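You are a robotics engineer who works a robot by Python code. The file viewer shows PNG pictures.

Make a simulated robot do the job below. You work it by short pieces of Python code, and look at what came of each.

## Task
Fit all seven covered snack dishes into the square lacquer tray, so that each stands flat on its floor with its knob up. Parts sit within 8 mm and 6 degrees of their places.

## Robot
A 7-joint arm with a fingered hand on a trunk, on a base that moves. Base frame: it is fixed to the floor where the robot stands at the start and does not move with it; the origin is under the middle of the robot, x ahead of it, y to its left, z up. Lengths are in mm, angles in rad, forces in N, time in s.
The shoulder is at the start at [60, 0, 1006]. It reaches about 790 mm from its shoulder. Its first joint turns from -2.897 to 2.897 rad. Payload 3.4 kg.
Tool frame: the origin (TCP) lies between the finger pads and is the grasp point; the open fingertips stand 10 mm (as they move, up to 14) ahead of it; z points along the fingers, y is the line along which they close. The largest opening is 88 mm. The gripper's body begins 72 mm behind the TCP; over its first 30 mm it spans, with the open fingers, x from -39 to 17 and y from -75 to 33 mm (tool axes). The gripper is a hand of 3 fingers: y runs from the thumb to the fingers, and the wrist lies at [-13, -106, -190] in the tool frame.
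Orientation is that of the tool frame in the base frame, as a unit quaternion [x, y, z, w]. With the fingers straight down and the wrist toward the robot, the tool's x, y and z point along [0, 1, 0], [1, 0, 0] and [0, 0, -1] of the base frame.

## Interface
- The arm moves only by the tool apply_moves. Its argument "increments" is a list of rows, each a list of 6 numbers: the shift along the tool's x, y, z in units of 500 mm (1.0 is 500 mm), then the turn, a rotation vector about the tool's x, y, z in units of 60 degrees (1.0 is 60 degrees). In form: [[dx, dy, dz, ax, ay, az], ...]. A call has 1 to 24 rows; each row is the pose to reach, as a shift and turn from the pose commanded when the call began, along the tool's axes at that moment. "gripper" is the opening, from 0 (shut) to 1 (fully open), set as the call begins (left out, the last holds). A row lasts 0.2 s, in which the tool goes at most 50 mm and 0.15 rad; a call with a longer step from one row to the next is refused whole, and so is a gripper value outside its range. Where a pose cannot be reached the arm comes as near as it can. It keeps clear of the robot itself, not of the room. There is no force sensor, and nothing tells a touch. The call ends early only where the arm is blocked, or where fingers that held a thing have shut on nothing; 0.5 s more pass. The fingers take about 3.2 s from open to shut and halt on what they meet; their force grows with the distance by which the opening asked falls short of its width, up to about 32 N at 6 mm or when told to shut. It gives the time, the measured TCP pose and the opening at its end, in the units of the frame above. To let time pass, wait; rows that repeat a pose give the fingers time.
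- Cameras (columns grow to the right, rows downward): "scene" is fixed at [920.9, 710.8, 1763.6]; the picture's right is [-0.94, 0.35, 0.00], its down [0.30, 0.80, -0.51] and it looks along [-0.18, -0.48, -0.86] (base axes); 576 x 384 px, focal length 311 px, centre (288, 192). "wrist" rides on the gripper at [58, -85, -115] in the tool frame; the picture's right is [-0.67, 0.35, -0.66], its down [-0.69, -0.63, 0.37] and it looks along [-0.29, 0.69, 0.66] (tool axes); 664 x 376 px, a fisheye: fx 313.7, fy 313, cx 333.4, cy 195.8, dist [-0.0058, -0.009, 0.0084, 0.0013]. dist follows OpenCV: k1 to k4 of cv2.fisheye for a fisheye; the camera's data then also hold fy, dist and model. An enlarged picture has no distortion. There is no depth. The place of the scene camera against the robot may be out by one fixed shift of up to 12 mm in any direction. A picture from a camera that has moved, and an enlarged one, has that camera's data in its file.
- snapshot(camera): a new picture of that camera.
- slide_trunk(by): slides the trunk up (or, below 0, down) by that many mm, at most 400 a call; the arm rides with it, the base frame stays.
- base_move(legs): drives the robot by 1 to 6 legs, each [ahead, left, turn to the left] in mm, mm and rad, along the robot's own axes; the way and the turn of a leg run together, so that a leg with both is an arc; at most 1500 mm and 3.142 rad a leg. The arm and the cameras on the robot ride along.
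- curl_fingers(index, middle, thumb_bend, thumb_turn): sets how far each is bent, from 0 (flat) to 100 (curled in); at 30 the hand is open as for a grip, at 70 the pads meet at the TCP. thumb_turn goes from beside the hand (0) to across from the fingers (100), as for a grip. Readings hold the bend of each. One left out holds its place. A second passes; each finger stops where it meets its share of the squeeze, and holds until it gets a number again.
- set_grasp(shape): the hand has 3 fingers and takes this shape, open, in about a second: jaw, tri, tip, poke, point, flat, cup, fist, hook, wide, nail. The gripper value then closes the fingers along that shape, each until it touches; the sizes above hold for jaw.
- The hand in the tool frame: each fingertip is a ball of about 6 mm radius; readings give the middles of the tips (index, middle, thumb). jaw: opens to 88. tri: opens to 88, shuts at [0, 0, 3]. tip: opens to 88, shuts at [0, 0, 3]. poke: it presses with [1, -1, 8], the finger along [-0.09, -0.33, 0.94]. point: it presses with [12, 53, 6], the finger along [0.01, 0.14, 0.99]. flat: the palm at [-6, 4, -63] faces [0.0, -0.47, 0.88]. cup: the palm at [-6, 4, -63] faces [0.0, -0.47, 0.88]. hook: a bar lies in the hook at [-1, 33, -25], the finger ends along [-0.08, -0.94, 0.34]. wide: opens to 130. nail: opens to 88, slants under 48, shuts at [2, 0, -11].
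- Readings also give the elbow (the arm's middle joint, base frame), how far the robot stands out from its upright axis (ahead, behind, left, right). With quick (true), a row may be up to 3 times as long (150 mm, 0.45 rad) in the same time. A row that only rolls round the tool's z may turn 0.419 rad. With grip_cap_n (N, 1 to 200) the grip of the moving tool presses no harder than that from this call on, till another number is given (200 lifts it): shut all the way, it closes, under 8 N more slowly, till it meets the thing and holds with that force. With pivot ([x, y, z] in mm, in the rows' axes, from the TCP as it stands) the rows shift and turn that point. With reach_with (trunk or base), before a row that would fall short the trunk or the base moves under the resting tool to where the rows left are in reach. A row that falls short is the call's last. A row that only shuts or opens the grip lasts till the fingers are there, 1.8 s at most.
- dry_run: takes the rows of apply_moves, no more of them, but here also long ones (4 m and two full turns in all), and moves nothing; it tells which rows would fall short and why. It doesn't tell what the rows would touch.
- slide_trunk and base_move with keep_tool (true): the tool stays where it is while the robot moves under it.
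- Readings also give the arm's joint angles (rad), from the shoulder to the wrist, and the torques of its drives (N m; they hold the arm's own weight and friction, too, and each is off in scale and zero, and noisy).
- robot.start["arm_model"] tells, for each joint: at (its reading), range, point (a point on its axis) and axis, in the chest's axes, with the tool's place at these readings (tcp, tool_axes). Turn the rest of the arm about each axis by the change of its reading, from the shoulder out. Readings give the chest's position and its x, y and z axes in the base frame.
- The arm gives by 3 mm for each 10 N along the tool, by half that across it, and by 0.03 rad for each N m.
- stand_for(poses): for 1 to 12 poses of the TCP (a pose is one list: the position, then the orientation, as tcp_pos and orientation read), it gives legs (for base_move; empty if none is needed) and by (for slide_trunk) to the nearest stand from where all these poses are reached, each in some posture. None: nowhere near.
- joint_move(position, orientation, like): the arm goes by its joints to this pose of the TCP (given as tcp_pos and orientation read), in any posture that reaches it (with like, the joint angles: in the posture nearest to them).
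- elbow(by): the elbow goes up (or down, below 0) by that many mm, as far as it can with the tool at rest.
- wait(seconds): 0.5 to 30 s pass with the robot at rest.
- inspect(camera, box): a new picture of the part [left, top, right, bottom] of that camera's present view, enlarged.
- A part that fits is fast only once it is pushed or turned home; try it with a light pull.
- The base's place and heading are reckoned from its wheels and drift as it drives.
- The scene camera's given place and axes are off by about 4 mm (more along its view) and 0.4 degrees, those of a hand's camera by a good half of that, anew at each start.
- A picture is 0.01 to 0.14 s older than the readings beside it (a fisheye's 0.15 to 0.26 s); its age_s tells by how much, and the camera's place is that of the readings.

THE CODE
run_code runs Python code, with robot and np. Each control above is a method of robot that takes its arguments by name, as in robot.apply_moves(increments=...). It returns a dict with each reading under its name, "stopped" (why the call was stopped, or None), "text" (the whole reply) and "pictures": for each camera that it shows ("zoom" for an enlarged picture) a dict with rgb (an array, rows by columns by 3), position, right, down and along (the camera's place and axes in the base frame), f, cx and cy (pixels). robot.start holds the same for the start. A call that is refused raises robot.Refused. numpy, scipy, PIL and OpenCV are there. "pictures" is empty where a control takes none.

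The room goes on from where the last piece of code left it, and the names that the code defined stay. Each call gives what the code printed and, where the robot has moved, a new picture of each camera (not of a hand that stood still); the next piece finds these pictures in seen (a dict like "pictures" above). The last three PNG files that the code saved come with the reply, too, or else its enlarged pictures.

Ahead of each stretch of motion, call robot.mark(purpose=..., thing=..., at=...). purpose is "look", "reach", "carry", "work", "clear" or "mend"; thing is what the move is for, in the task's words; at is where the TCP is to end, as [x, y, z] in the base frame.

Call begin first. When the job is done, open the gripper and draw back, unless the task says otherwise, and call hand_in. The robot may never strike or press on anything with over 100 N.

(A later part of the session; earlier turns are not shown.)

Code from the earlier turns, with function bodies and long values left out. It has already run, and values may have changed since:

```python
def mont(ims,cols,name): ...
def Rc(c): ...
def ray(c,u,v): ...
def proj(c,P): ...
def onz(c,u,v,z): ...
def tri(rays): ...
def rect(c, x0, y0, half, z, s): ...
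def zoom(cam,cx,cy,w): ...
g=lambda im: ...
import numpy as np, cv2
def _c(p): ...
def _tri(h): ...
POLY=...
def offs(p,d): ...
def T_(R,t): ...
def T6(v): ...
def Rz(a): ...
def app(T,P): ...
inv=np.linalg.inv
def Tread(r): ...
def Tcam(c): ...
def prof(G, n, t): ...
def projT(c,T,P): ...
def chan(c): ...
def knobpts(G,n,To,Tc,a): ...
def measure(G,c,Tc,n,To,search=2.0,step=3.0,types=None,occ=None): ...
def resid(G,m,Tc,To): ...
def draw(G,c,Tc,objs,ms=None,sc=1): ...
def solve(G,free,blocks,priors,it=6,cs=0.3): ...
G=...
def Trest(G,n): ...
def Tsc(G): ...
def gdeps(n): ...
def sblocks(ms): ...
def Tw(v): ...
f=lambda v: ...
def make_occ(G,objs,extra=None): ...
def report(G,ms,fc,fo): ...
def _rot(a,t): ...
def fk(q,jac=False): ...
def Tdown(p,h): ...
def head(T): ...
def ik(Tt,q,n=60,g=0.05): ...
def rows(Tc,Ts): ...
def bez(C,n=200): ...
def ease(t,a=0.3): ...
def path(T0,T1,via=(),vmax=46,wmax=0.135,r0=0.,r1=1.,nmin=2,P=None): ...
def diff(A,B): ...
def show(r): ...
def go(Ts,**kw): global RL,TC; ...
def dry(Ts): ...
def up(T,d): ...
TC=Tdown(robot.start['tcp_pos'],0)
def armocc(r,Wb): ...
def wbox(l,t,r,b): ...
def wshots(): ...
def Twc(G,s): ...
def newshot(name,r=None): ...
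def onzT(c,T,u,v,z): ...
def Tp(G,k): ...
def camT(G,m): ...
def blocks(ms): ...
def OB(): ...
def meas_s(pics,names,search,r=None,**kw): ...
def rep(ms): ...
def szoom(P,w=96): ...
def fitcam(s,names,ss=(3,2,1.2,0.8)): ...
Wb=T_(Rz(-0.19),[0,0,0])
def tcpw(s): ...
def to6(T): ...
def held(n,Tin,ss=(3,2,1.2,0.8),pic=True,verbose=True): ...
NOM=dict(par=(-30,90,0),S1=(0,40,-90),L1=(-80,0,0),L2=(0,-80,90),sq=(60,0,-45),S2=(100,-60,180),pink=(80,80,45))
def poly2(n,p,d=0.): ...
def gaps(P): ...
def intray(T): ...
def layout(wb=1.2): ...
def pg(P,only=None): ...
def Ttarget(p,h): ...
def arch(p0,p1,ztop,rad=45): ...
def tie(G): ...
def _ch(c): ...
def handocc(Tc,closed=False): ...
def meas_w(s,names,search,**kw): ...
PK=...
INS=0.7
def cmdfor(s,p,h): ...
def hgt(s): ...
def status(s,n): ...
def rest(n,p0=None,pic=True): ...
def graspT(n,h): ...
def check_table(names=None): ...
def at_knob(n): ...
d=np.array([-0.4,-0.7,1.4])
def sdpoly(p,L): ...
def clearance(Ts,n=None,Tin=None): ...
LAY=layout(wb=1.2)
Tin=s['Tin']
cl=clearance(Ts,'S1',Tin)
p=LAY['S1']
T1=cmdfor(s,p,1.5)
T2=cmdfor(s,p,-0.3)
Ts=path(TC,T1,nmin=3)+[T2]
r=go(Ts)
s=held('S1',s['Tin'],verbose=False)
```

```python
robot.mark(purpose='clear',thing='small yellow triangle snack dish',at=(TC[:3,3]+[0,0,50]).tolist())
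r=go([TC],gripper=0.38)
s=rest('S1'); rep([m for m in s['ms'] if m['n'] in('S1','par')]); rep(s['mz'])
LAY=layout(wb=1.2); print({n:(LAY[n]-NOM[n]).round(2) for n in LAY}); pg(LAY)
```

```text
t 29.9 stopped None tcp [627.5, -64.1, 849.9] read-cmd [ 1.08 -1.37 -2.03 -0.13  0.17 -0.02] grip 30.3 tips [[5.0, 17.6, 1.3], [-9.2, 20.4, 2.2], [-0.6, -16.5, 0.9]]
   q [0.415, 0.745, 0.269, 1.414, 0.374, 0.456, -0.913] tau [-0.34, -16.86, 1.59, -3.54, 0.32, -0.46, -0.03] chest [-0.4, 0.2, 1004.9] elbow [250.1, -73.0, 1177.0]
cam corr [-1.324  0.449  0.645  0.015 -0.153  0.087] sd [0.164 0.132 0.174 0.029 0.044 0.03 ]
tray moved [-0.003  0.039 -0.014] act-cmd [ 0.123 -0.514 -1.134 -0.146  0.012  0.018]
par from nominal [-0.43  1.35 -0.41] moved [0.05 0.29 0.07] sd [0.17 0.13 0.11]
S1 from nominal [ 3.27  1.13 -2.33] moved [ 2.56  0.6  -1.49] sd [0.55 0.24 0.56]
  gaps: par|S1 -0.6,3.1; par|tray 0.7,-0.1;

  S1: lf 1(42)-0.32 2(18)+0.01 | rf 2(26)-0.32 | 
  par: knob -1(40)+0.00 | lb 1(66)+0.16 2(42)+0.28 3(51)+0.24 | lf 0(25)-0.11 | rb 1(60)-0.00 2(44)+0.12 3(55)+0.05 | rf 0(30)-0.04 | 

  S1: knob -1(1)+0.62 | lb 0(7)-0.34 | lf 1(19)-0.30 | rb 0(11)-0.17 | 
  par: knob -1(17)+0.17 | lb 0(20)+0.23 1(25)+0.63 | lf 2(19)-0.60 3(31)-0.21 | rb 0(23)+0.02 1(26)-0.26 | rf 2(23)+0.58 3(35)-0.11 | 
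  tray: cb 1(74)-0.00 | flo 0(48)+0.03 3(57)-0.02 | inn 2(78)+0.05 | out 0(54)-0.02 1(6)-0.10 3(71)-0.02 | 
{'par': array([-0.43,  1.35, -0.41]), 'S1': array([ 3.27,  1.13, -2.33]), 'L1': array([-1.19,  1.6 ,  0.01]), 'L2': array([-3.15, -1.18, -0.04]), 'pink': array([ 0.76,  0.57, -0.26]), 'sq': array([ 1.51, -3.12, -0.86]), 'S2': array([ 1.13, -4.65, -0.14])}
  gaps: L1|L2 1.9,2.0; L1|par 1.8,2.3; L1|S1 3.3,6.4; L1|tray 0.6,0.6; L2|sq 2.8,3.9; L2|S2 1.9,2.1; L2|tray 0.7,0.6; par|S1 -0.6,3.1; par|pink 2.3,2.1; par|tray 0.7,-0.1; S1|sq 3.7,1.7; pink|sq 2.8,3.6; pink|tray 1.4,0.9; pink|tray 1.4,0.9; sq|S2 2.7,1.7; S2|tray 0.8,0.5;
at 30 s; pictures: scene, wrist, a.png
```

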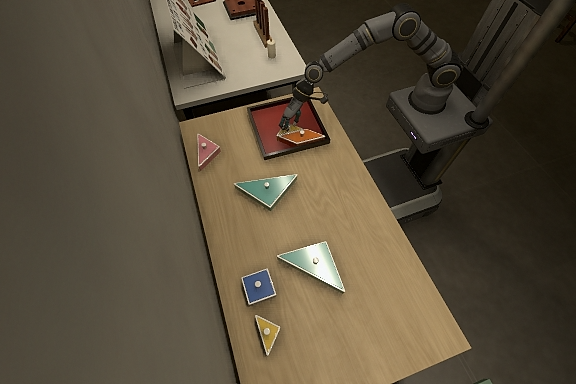

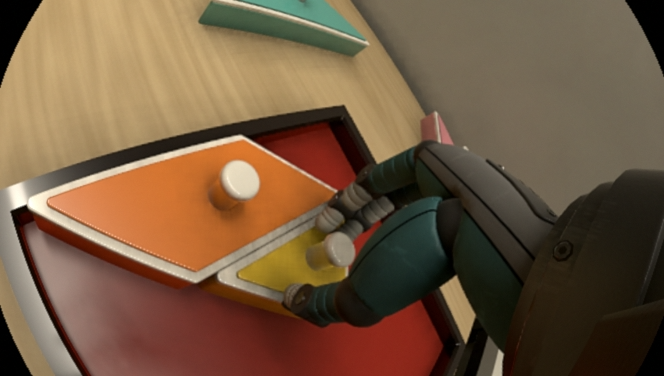

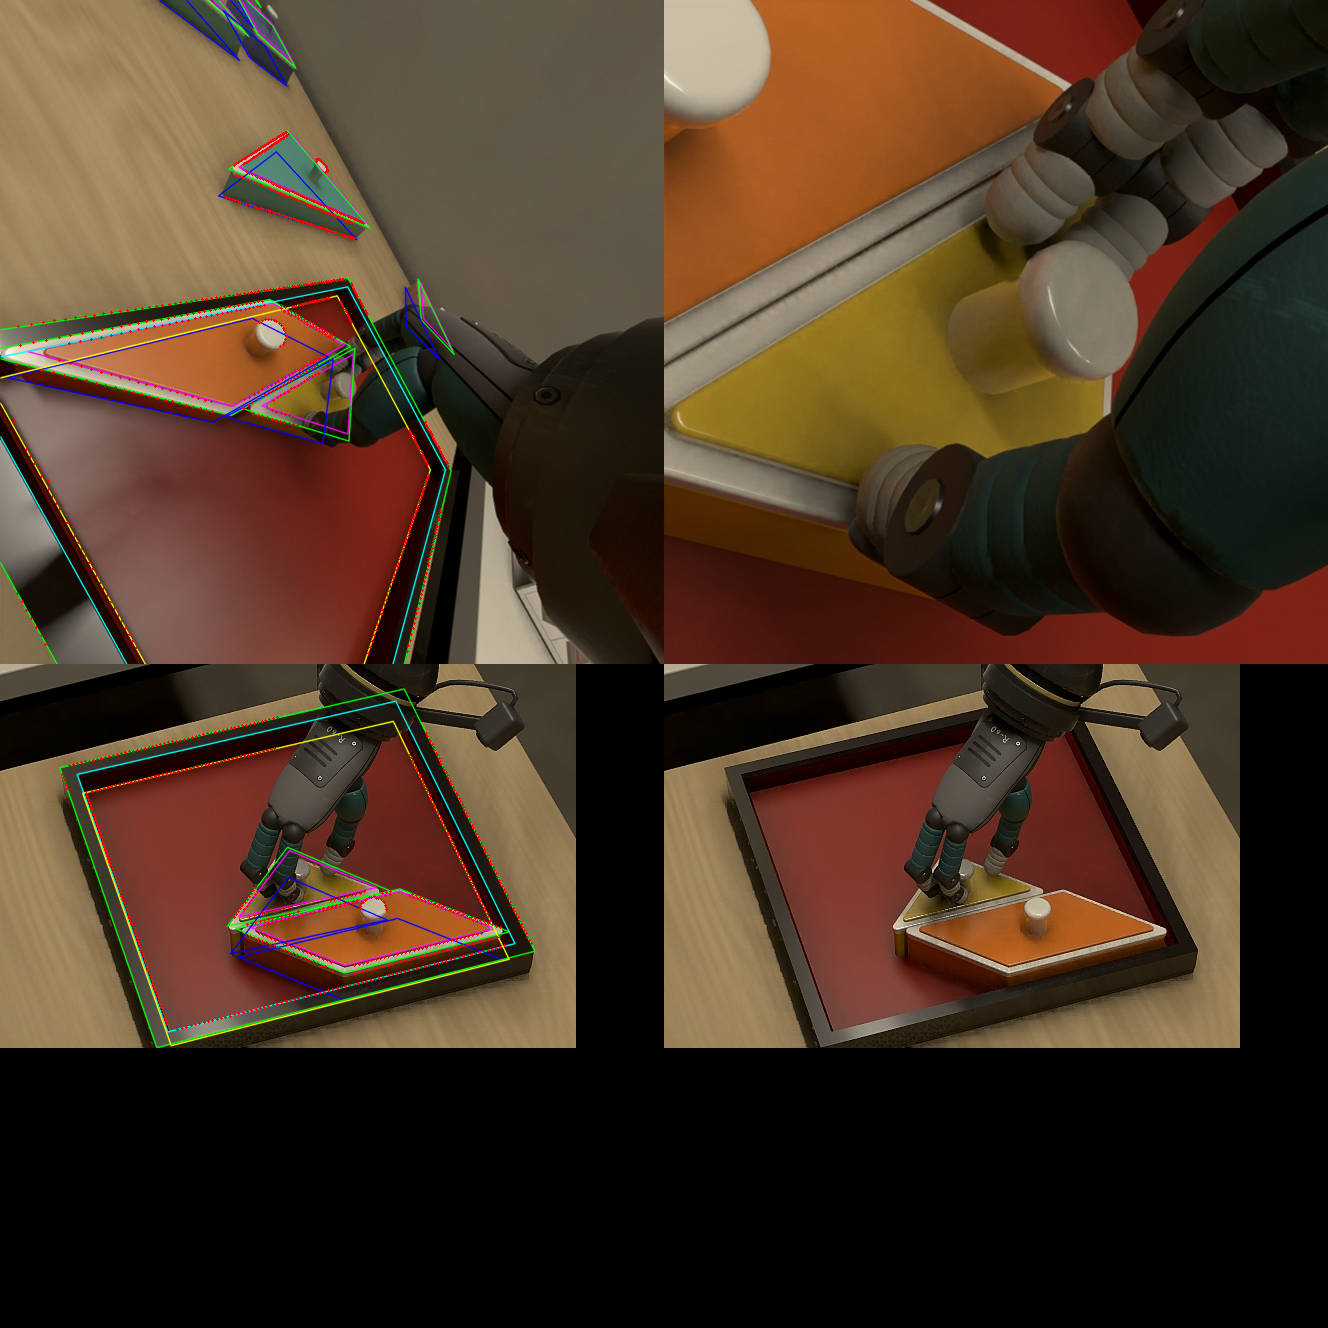

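```python
za=szoom(Tp(G,'f_S1')[:3,3]+[0,0,40],36); wb_=wbox(290,190,380,280)
s['pics'].append(wbox(180,220,280,320))
z2=szoom(Tp(G,'f_S1')[:3,3]+[0,0,28],96)
best=[]
for dx in (3,4.5,6):
    G['f_S1']=to6(Ttarget(np.array(NOM['S1'])+[dx,2.3,-0.4],0))[[0,1,5]]
    for q in (1.5,1.2,0.8):
        mw=meas_w(s,['S1','par'],q); mz=meas_s([z2],['S1','par'],q)
        sd=solve(G,['f_S1','f_par'],blocks(mw+mz),{},cs=0.25*q)
    print(intray(Tp(G,'f_S1'))-NOM['S1'],intray(Tp(G,'f_par'))-NOM['par']); rep(mw); rep(mz)
print('knob in tool',app(inv(tcpw(s))@Tp(G,'f_S1'),np.array([[0,0,42.]])), 'tool z',tcpw(s)[:3,2])
mont([g(za['rgb']),g(wb_['rgb']),draw(G,z2,Tsc(G),OB(),mz),draw(G,s['pics'][5],Twc(G,s),OB(),mw)],2,'a.png')
```

```text
[3.34  2.969 0.589] [-0.414  1.364 -0.386]

  S1: lf 1(47)+0.33 2(24)+0.28 | rf 2(40)-0.18 | 
  par: knob -1(40)+0.01 | lb 1(80)+0.15 2(42)+0.30 3(51)+0.25 | lf 0(25)-0.10 | rb 1(74)-0.00 2(44)+0.14 3(55)+0.05 | rf 0(30)-0.04 | 

  S1: knob -1(1)+0.67 | lb 0(1)+0.05 | lf 1(28)-0.16 | 
  par: knob -1(17)+0.12 | lb 0(20)+0.18 1(25)+0.57 | lf 2(19)-0.56 3(31)-0.15 | rb 0(23)+0.01 1(28)-0.84 | rf 2(23)+0.66 3(35)-0.10 | 
[ 5.677  1.98  -0.846] [-0.411  1.365 -0.383]

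  S1: lf 1(49)+0.01 2(4)-1.28 | rf 1(6)-0.36 2(9)-1.26 | 
  par: knob -1(40)+0.01 | lb 1(80)+0.14 2(42)+0.31 3(51)+0.25 | lf 0(25)-0.10 | rb 1(74)-0.00 2(44)+0.14 3(55)+0.05 | rf 0(30)-0.04 | 

  S1: knob -1(1)-0.02 | lb 0(8)-0.04 | lf 1(22)-0.32 | rb 0(11)+0.04 | 
  par: knob -1(17)+0.12 | lb 0(20)+0.18 1(25)+0.57 | lf 2(19)-0.55 3(31)-0.15 | rb 0(23)+0.01 1(28)-0.85 | rf 2(23)+0.67 3(35)-0.10 | 
[7.664 3.134 0.319] [-0.412  1.365 -0.384]

  S1: lf 1(36)+0.60 | 
  par: knob -1(40)+0.01 | lb 1(80)+0.14 2(42)+0.30 3(51)+0.25 | lf 0(25)-0.10 | rb 1(74)-0.00 2(44)+0.14 3(55)+0.05 | rf 0(30)-0.04 | 

  S1: knob -1(3)+0.46 | lb 0(9)-0.02 2(7)+0.08 | lf 1(28)-0.04 | rb 0(13)+0.04 2(11)-0.06 | rf 1(1)+0.35 | 
  par: knob -1(17)+0.12 | lb 0(20)+0.18 1(25)+0.57 | lf 2(19)-0.55 3(31)-0.15 | rb 0(23)+0.01 1(28)-0.84 | rf 2(23)+0.66 3(35)-0.10 | 
knob in tool [[-5.52   9.584  3.337]] tool z [ 0.029 -0.022 -0.999]
at 30 s; pictures: a.png
```

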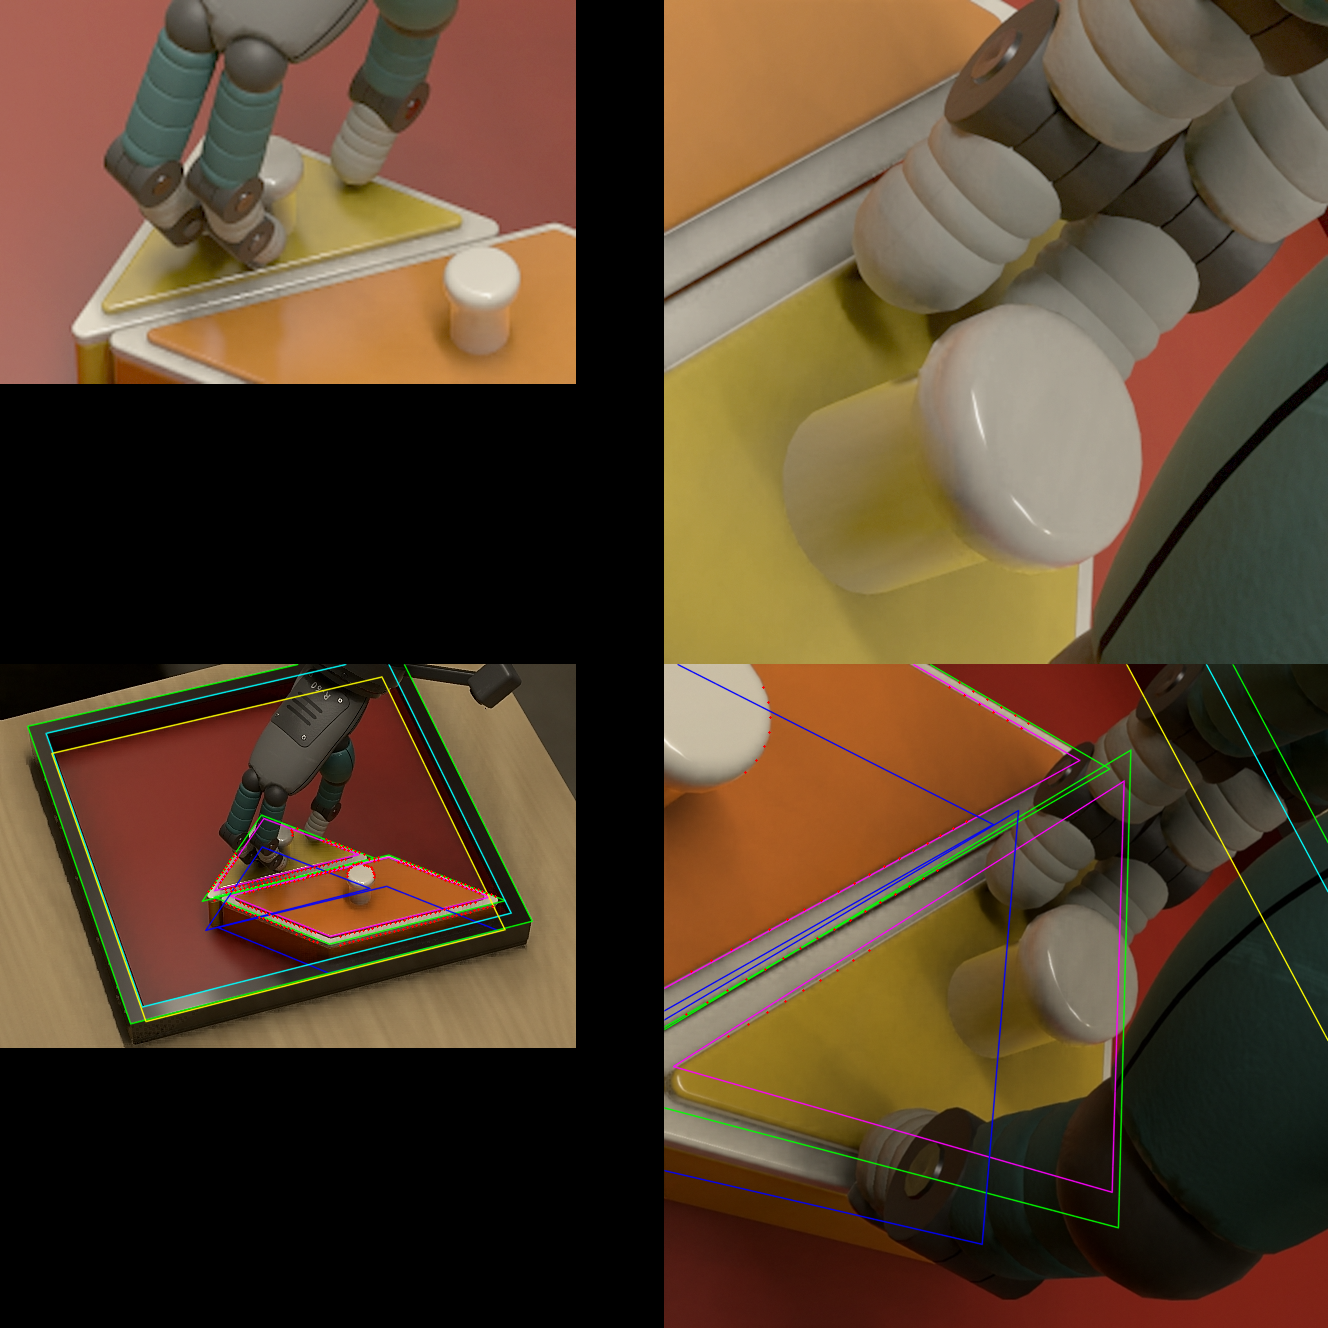

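```python
KN=np.array([-3.4,1.6,8.5])
Tn=Tdown(TC[:3,3],head(TC))
T1=up(TC,4.5); T2=Tn.copy(); T2[:3,3]=app(TC,np.array([[-2.0,7.5,0]]))[0]+[0,0,5.5]
robot.mark(purpose='mend',thing='small yellow triangle snack dish',at=T2[:3,3].tolist())
r=go([T1]+path(T1,T2,nmin=2))
s=rest(None); rep([m for m in s['ms'] if m['n'] in('S1','par')]); rep(s['mz'])
print('knob in tool',app(inv(tcpw(s))@Tp(G,'f_S1'),np.array([[0,0,42.]])))
za=szoom(Tp(G,'f_S1')[:3,3]+[0,0,40],36)
mont([g(za['rgb']),g(s['pics'][5]['rgb'])],2,'b.png')
```

```text
t 31.0 stopped None tcp [633.9, -63.8, 856.3] read-cmd [-0.26 -1.71 -1.34  0.07  0.09 -0.03] grip 32.0 tips [[4.5, 23.4, 3.9], [-9.4, 21.7, 3.3], [0.7, -24.8, 3.9]]
   q [0.389, 0.771, 0.243, 1.33, 0.36, 0.538, -0.866] tau [-0.74, -17.32, 1.27, -3.72, 0.26, -0.3, 0.03] chest [-0.4, 0.2, 1004.9] elbow [252.5, -69.9, 1170.9]
cam corr [-3.718  1.245 -0.647 -0.242 -0.554  0.106] sd [0.165 0.145 0.178 0.03  0.045 0.029]
tray moved [-0.    -0.032  0.006] act-cmd [-2.708 -0.517 -0.843 -0.211 -0.433  0.035]
par from nominal [-0.28  1.89  0.12] moved [0.15 0.49 0.51] sd [0.15 0.09 0.09]
S1 from nominal [7.49 3.18 0.22] moved [-0.18  0.03 -0.09] sd [0.26 0.13 0.34]
  gaps: par|S1 0.3,0.1; par|tray -0.1,0.1;

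  S1: lf 1(50)+0.03 2(23)+0.22 | rf 2(31)-0.31 | 
  par: knob -1(39)-0.05 | lb 1(72)+0.18 2(47)+0.21 3(49)+0.18 | lf 0(24)-0.05 | rb 1(65)+0.04 2(49)+0.06 3(52)+0.01 | rf 0(27)+0.02 | 

  S1: knob -1(7)-0.01 | lb 0(7)-0.02 2(11)+0.08 | lf 1(28)-0.03 | rb 0(10)+0.05 2(13)-0.05 | 
  par: knob -1(17)+0.05 | lb 0(20)+0.15 1(25)+0.03 | lf 2(19)+0.04 3(31)+0.02 | rb 0(23)-0.02 1(18)+0.15 | rf 2(4)+0.56 3(35)+0.09 | 
  tray: cb 1(74)-0.00 | flo 0(43)+0.04 3(63)-0.01 | inn 2(78)+0.02 | out 0(50)-0.01 1(7)-0.06 3(66)-0.02 | 
knob in tool [[-4.428  4.607  9.034]]
at 31 s; pictures: scene, wrist, a.png, b.png
```

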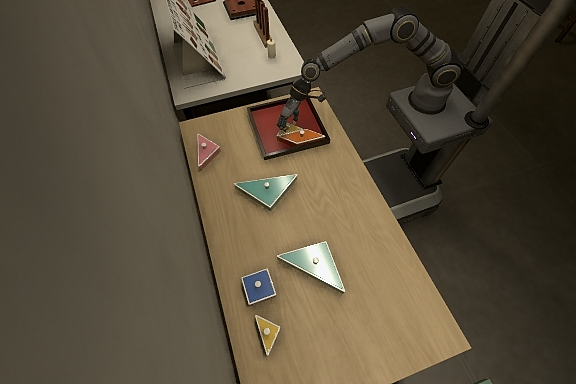

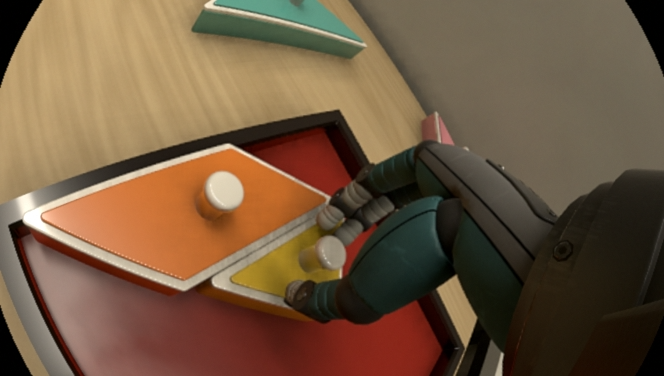

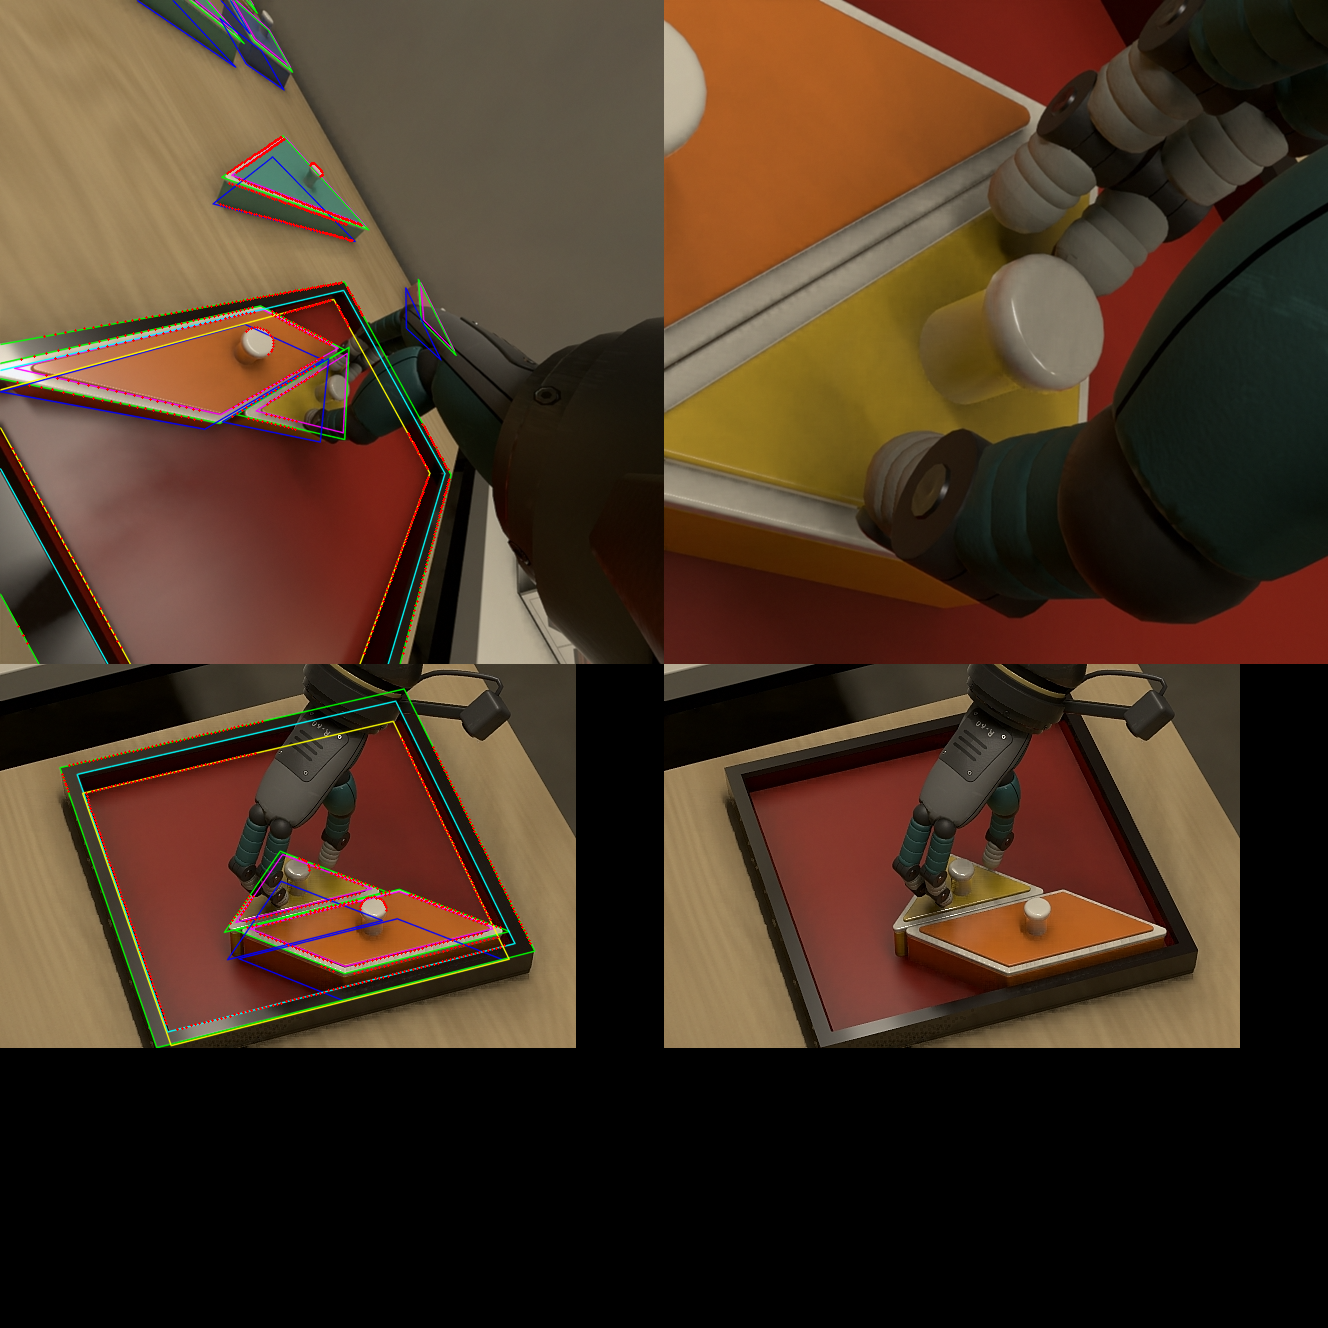

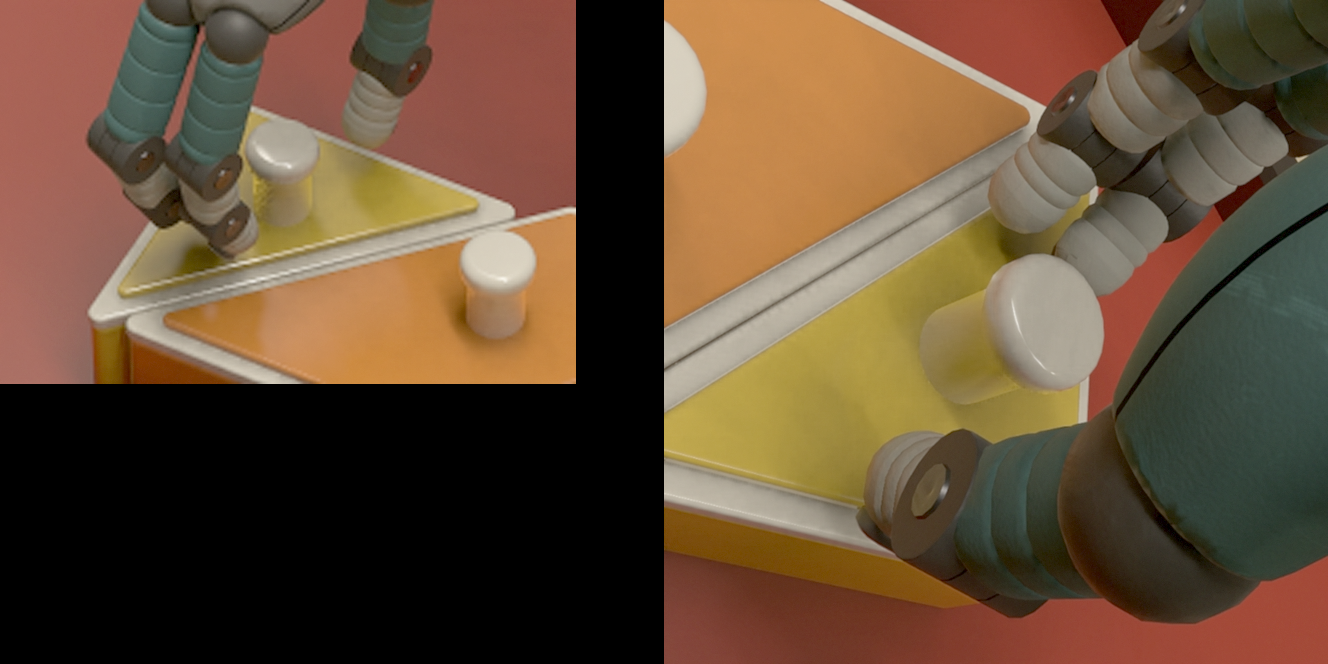

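```python
INS=0.62
Tw_=Tp(G,'f_S1'); PK['S1']='h_tmp'; G['h_tmp']=to6(Tw_)
LAY=layout(wb=1.2); print({n:(LAY[n]-NOM[n]).round(2) for n in LAY}); pg(LAY)
r=go([TC],gripper=0.0,grip_cap_n=8); print(r['bend'])
Tact=Wb@TC; Tact[:3,3]+=[0,-1,-0.7]
s=held('S1',inv(Tact)@Tw_); status(s,'S1')
```

```text
{'par': array([-0.28,  1.89,  0.12]), 'L1': array([-0.92,  0.38, -0.01]), 'L2': array([-0.91, -0.92, -0.02]), 'S1': array([-0.04,  1.03,  0.07]), 'pink': array([ 1.18,  1.1 , -0.11]), 'sq': array([ 0.29, -0.12,  0.  ]), 'S2': array([ 0.78, -1.13, -0.  ])}
  gaps: L1|L2 2.2,2.2; L1|par 2.7,2.6; L1|S1 2.4,2.2; L1|tray 0.9,0.8; L2|sq 2.7,2.6; L2|S2 2.3,2.3; L2|tray 0.9,0.8; par|S1 2.1,2.2; par|pink 1.6,1.9; par|tray -0.2,0.0; S1|sq 2.3,2.3; pink|sq 2.7,2.6; pink|tray 0.7,0.5; pink|tray 0.7,0.5; sq|S2 2.3,2.3; S2|tray 1.0,1.0;
t 32.9 stopped None tcp [634.0, -63.8, 856.0] read-cmd [-0.16 -1.71 -1.64  0.   -0.   -0.03] grip 6.0 tips [[4.6, 7.8, 4.0], [-8.8, 9.9, 4.1], [-0.2, -10.9, 1.7]]
   q [0.391, 0.773, 0.243, 1.33, 0.361, 0.536, -0.867] tau [-0.2, -18.51, 1.6, -3.58, 0.38, -0.39, -0.02] chest [-0.4, 0.2, 1004.9] elbow [251.6, -74.1, 1172.0]
[67.0, 66.0, 66.0, 100.0]
cam corr [-0.802  1.006  0.713 -0.018 -0.101  0.085] sd [0.167 0.127 0.17  0.028 0.045 0.029]

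  L1: bot 1(148)+0.00 | knob -1(34)+0.04 | lb 0(64)+0.41 | lf 1(140)+0.10 | rb 0(70)-0.00 | rf 1(144)+0.02 | 
  S1: lf 1(75)-0.03 2(79)+0.33 | rb 0(6)+0.16 | rf 1(58)-0.59 2(95)-0.17 | 
  par: knob -1(36)-0.03 | lb 1(84)+0.20 2(50)+0.21 3(49)+0.16 | lf 0(23)-0.03 | rb 1(33)-0.08 2(61)+0.08 3(52)-0.00 | rf 0(26)+0.01 | 
  pink: bot 2(13)+0.32 | lf 2(18)-0.21 | rf 2(19)-0.13 | 
  tray: flo 0(68)-0.10 1(79)-0.03 2(46)+0.09 3(28)+0.07 | out 0(67)+0.03 1(84)-0.02 2(138)-0.11 | 

  S1: knob -1(1)-0.03 | lb 0(10)-0.07 2(9)+0.07 | lf 1(28)+0.00 | rb 0(13)+0.01 2(13)-0.04 | 
dish [630.412 -55.892 815.133   0.899   1.061 -93.217] sd [0.32 0.51 0.31 0.84 0.61 0.37]
act-cmd [-0.701 -0.587 -0.767 -0.02  -0.104  0.045] knob in tool [-4.296  1.978  8.334] change in hand [-0.263 -0.874 -0.803  0.794  1.254  0.352]
off target [ 6.2   1.94 -0.16] height 0.74 tilt [0.899 1.061]
  gaps: L1|S1 8.0,8.1; par|S1 0.0,0.4; S1|sq -0.7,-0.8;
at 33 s; pictures: scene, wrist, a.png
```

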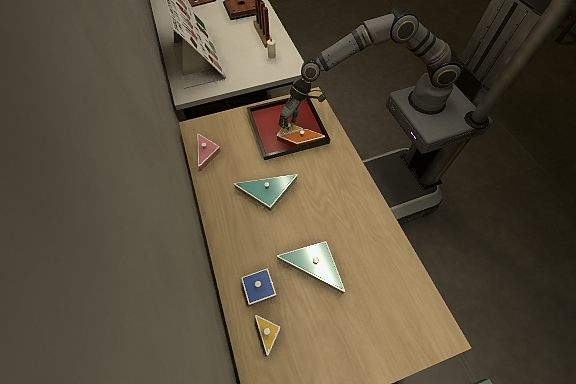

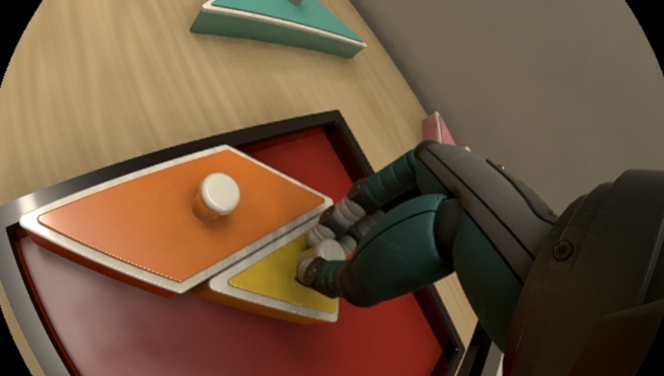

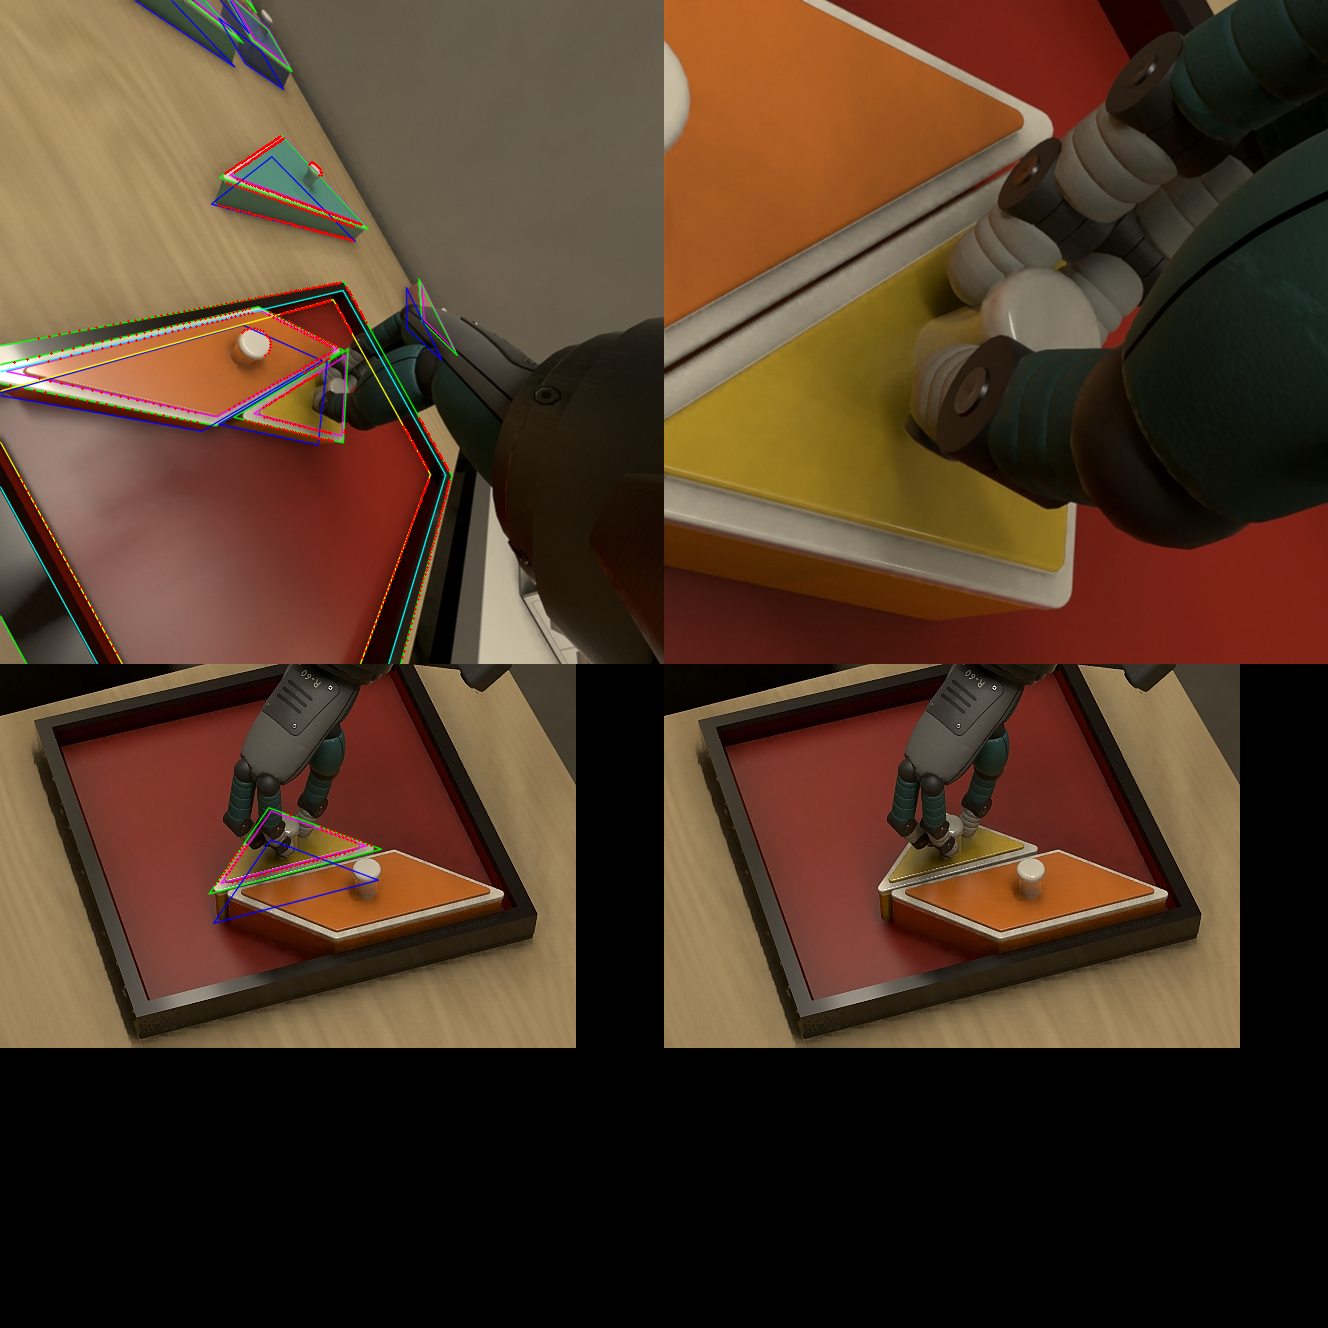

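```python
LAY['S1']=LAY['S1']+[-0.1,0.5,0]
p=LAY['S1']
Ts=[cmdfor(s,p+[3.5,0.3,0],1.5),cmdfor(s,p+[0.5,0,0],1.2),cmdfor(s,p,0.2),cmdfor(s,p,0.0)]
r=go(Ts); s=held('S1',s['Tin'],verbose=False); status(s,'S1'); print(r['bend'])
```

```text
t 33.9 stopped None tcp [627.6, -64.0, 856.4] read-cmd [ 0.76 -1.59 -0.4   0.01  0.01 -0.12] grip 6.0 tips [[4.6, 6.8, 2.8], [-8.8, 9.9, 4.1], [0.1, -11.0, 3.4]]
   q [0.41, 0.737, 0.262, 1.401, 0.37, 0.483, -0.897] tau [-0.16, -18.1, 1.67, -3.36, 0.37, -0.5, -0.08] chest [-0.4, 0.2, 1004.9] elbow [246.8, -72.8, 1177.9]
cam corr [-0.98   0.812  0.114 -0.063  0.002  0.014] sd [0.155 0.124 0.165 0.027 0.042 0.028]
dish [623.901 -56.737 815.131   1.073   1.089 -92.203] sd [0.31 0.49 0.3  0.82 0.57 0.34]
act-cmd [-0.195 -0.886 -0.266 -0.052  0.01  -0.115] knob in tool [-4.591  2.078  8.117] change in hand [ 0.706 -0.304 -0.259  0.517  1.385 -1.015]
off target [-0.16  0.24  0.86] height 0.74 tilt [1.073 1.089]
  gaps: L1|S1 3.1,1.8; par|S1 2.2,0.6; S1|sq 2.6,3.8;
[69.0, 66.0, 67.0, 100.0]
at 34 s; pictures: scene, wrist, a.png
```

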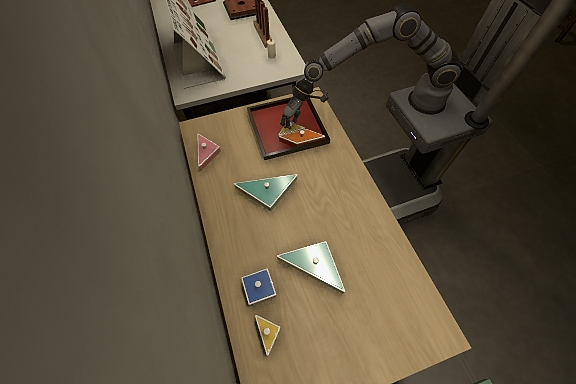

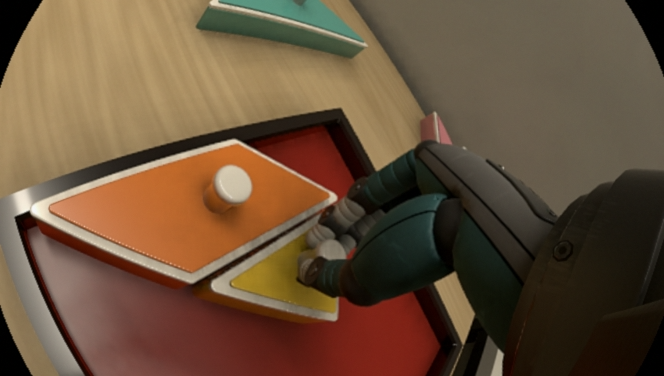

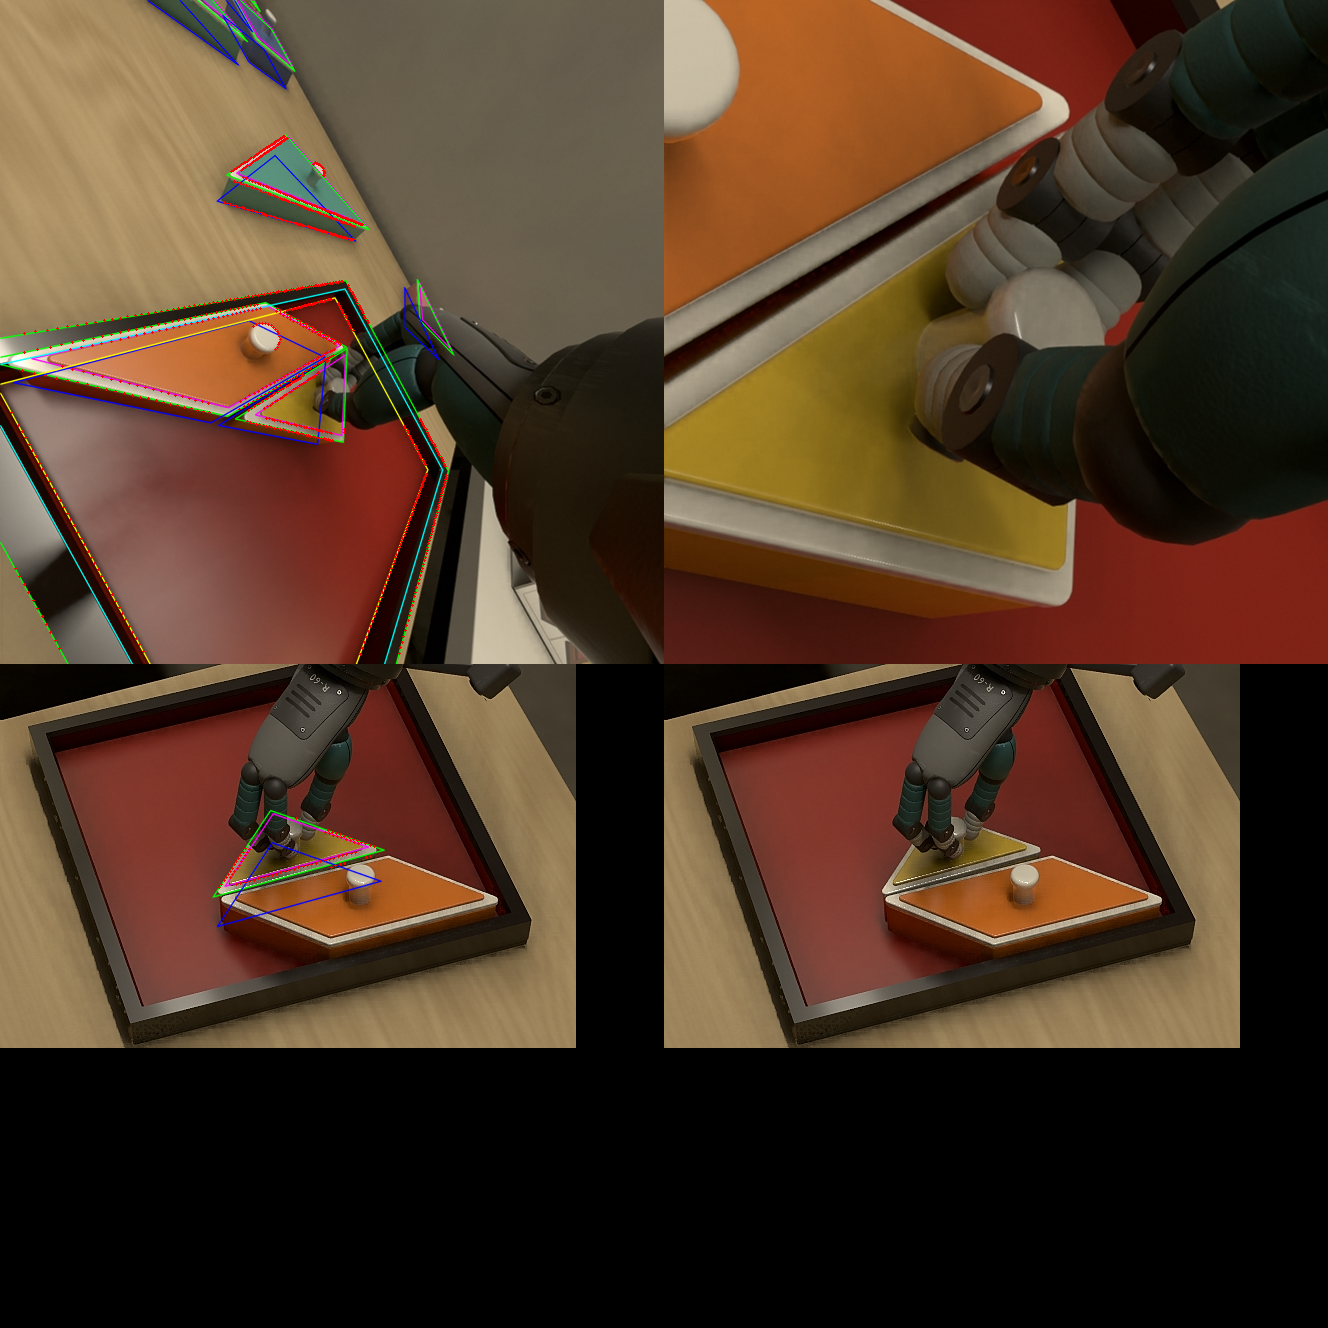

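```python
robot.mark(purpose='clear',thing='small yellow triangle snack dish',at=(TC[:3,3]+[0,0,50]).tolist())
r=go([TC],gripper=0.38)
s=rest('S1'); rep([m for m in s['ms'] if m['n'] in('S1','par')]); rep(s['mz'])
LAY=layout(wb=1.2); print({n:(LAY[n]-NOM[n]).round(2) for n in LAY}); pg(LAY)
```

```text
t 35.7 stopped None tcp [627.6, -63.9, 856.4] read-cmd [ 0.76 -1.49 -0.4   0.01  0.01 -0.12] grip 29.1 tips [[4.8, 22.8, 4.3], [-9.7, 22.5, 4.8], [0.0, -21.9, 2.9]]
   q [0.408, 0.737, 0.26, 1.4, 0.37, 0.485, -0.895] tau [-0.48, -17.52, 1.72, -3.51, 0.39, -0.38, -0.01] chest [-0.5, 0.2, 1004.9] elbow [249.2, -70.6, 1176.8]
cam corr [-1.473  0.646 -0.29  -0.06  -0.094  0.027] sd [0.157 0.129 0.169 0.028 0.043 0.028]
tray moved [-0.001 -0.002  0.   ] act-cmd [-0.502 -0.98  -0.49  -0.037 -0.081 -0.097]
par from nominal [-0.28  1.82  0.04] moved [-0.01 -0.07 -0.07] sd [0.14 0.09 0.09]
S1 from nominal [0.46 0.99 0.2 ] moved [ 0.72 -0.83 -0.72] sd [0.29 0.14 0.34]
  gaps: par|S1 2.3,1.9; par|tray -0.1,-0.0;

  S1: lf 1(50)+0.07 2(23)+0.17 | rf 1(55)-0.31 2(31)-0.34 | 
  par: knob -1(41)+0.00 | lb 1(71)+0.30 2(46)+0.16 3(51)+0.14 | lf 0(25)-0.08 | rb 1(65)-0.01 2(47)+0.03 3(55)-0.03 | rf 0(30)+0.01 | 

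  S1: knob -1(7)-0.03 | lb 0(7)-0.05 2(8)+0.09 | lf 1(25)+0.01 | rb 0(10)+0.02 2(11)-0.06 | 
  par: bot 2(1)+0.20 | knob -1(15)+0.06 | lb 0(20)+0.15 1(25)+0.08 | lf 2(19)-0.03 3(31)-0.00 | rb 0(23)-0.03 1(30)-0.03 | rf 2(4)+0.44 3(35)+0.06 | 
  tray: cb 1(74)-0.01 | flo 0(46)+0.05 3(59)-0.02 | inn 2(78)+0.01 | out 0(54)-0.00 1(6)-0.08 3(74)-0.01 | 
{'par': array([-0.28,  1.82,  0.04]), 'S1': array([0.46, 0.99, 0.2 ]), 'L1': array([-0.93,  0.66, -0.  ]), 'L2': array([-1.21, -0.93, -0.02]), 'pink': array([ 1.13,  1.04, -0.13]), 'sq': array([ 0.41, -0.47,  0.06]), 'S2': array([ 0.81, -1.53,  0.01])}
  gaps: L1|L2 2.1,2.2; L1|par 2.5,2.5; L1|S1 2.5,2.3; L1|tray 0.8,0.8; L2|sq 2.8,2.7; L2|S2 2.3,2.3; L2|tray 0.8,0.8; par|S1 2.3,1.9; par|pink 1.6,1.9; par|tray -0.1,-0.0; S1|sq 2.2,2.4; pink|sq 2.8,2.6; pink|tray 0.8,0.5; pink|tray 0.8,0.5; sq|S2 2.2,2.3; S2|tray 0.9,0.9;
at 36 s; pictures: scene, wrist, a.png
```

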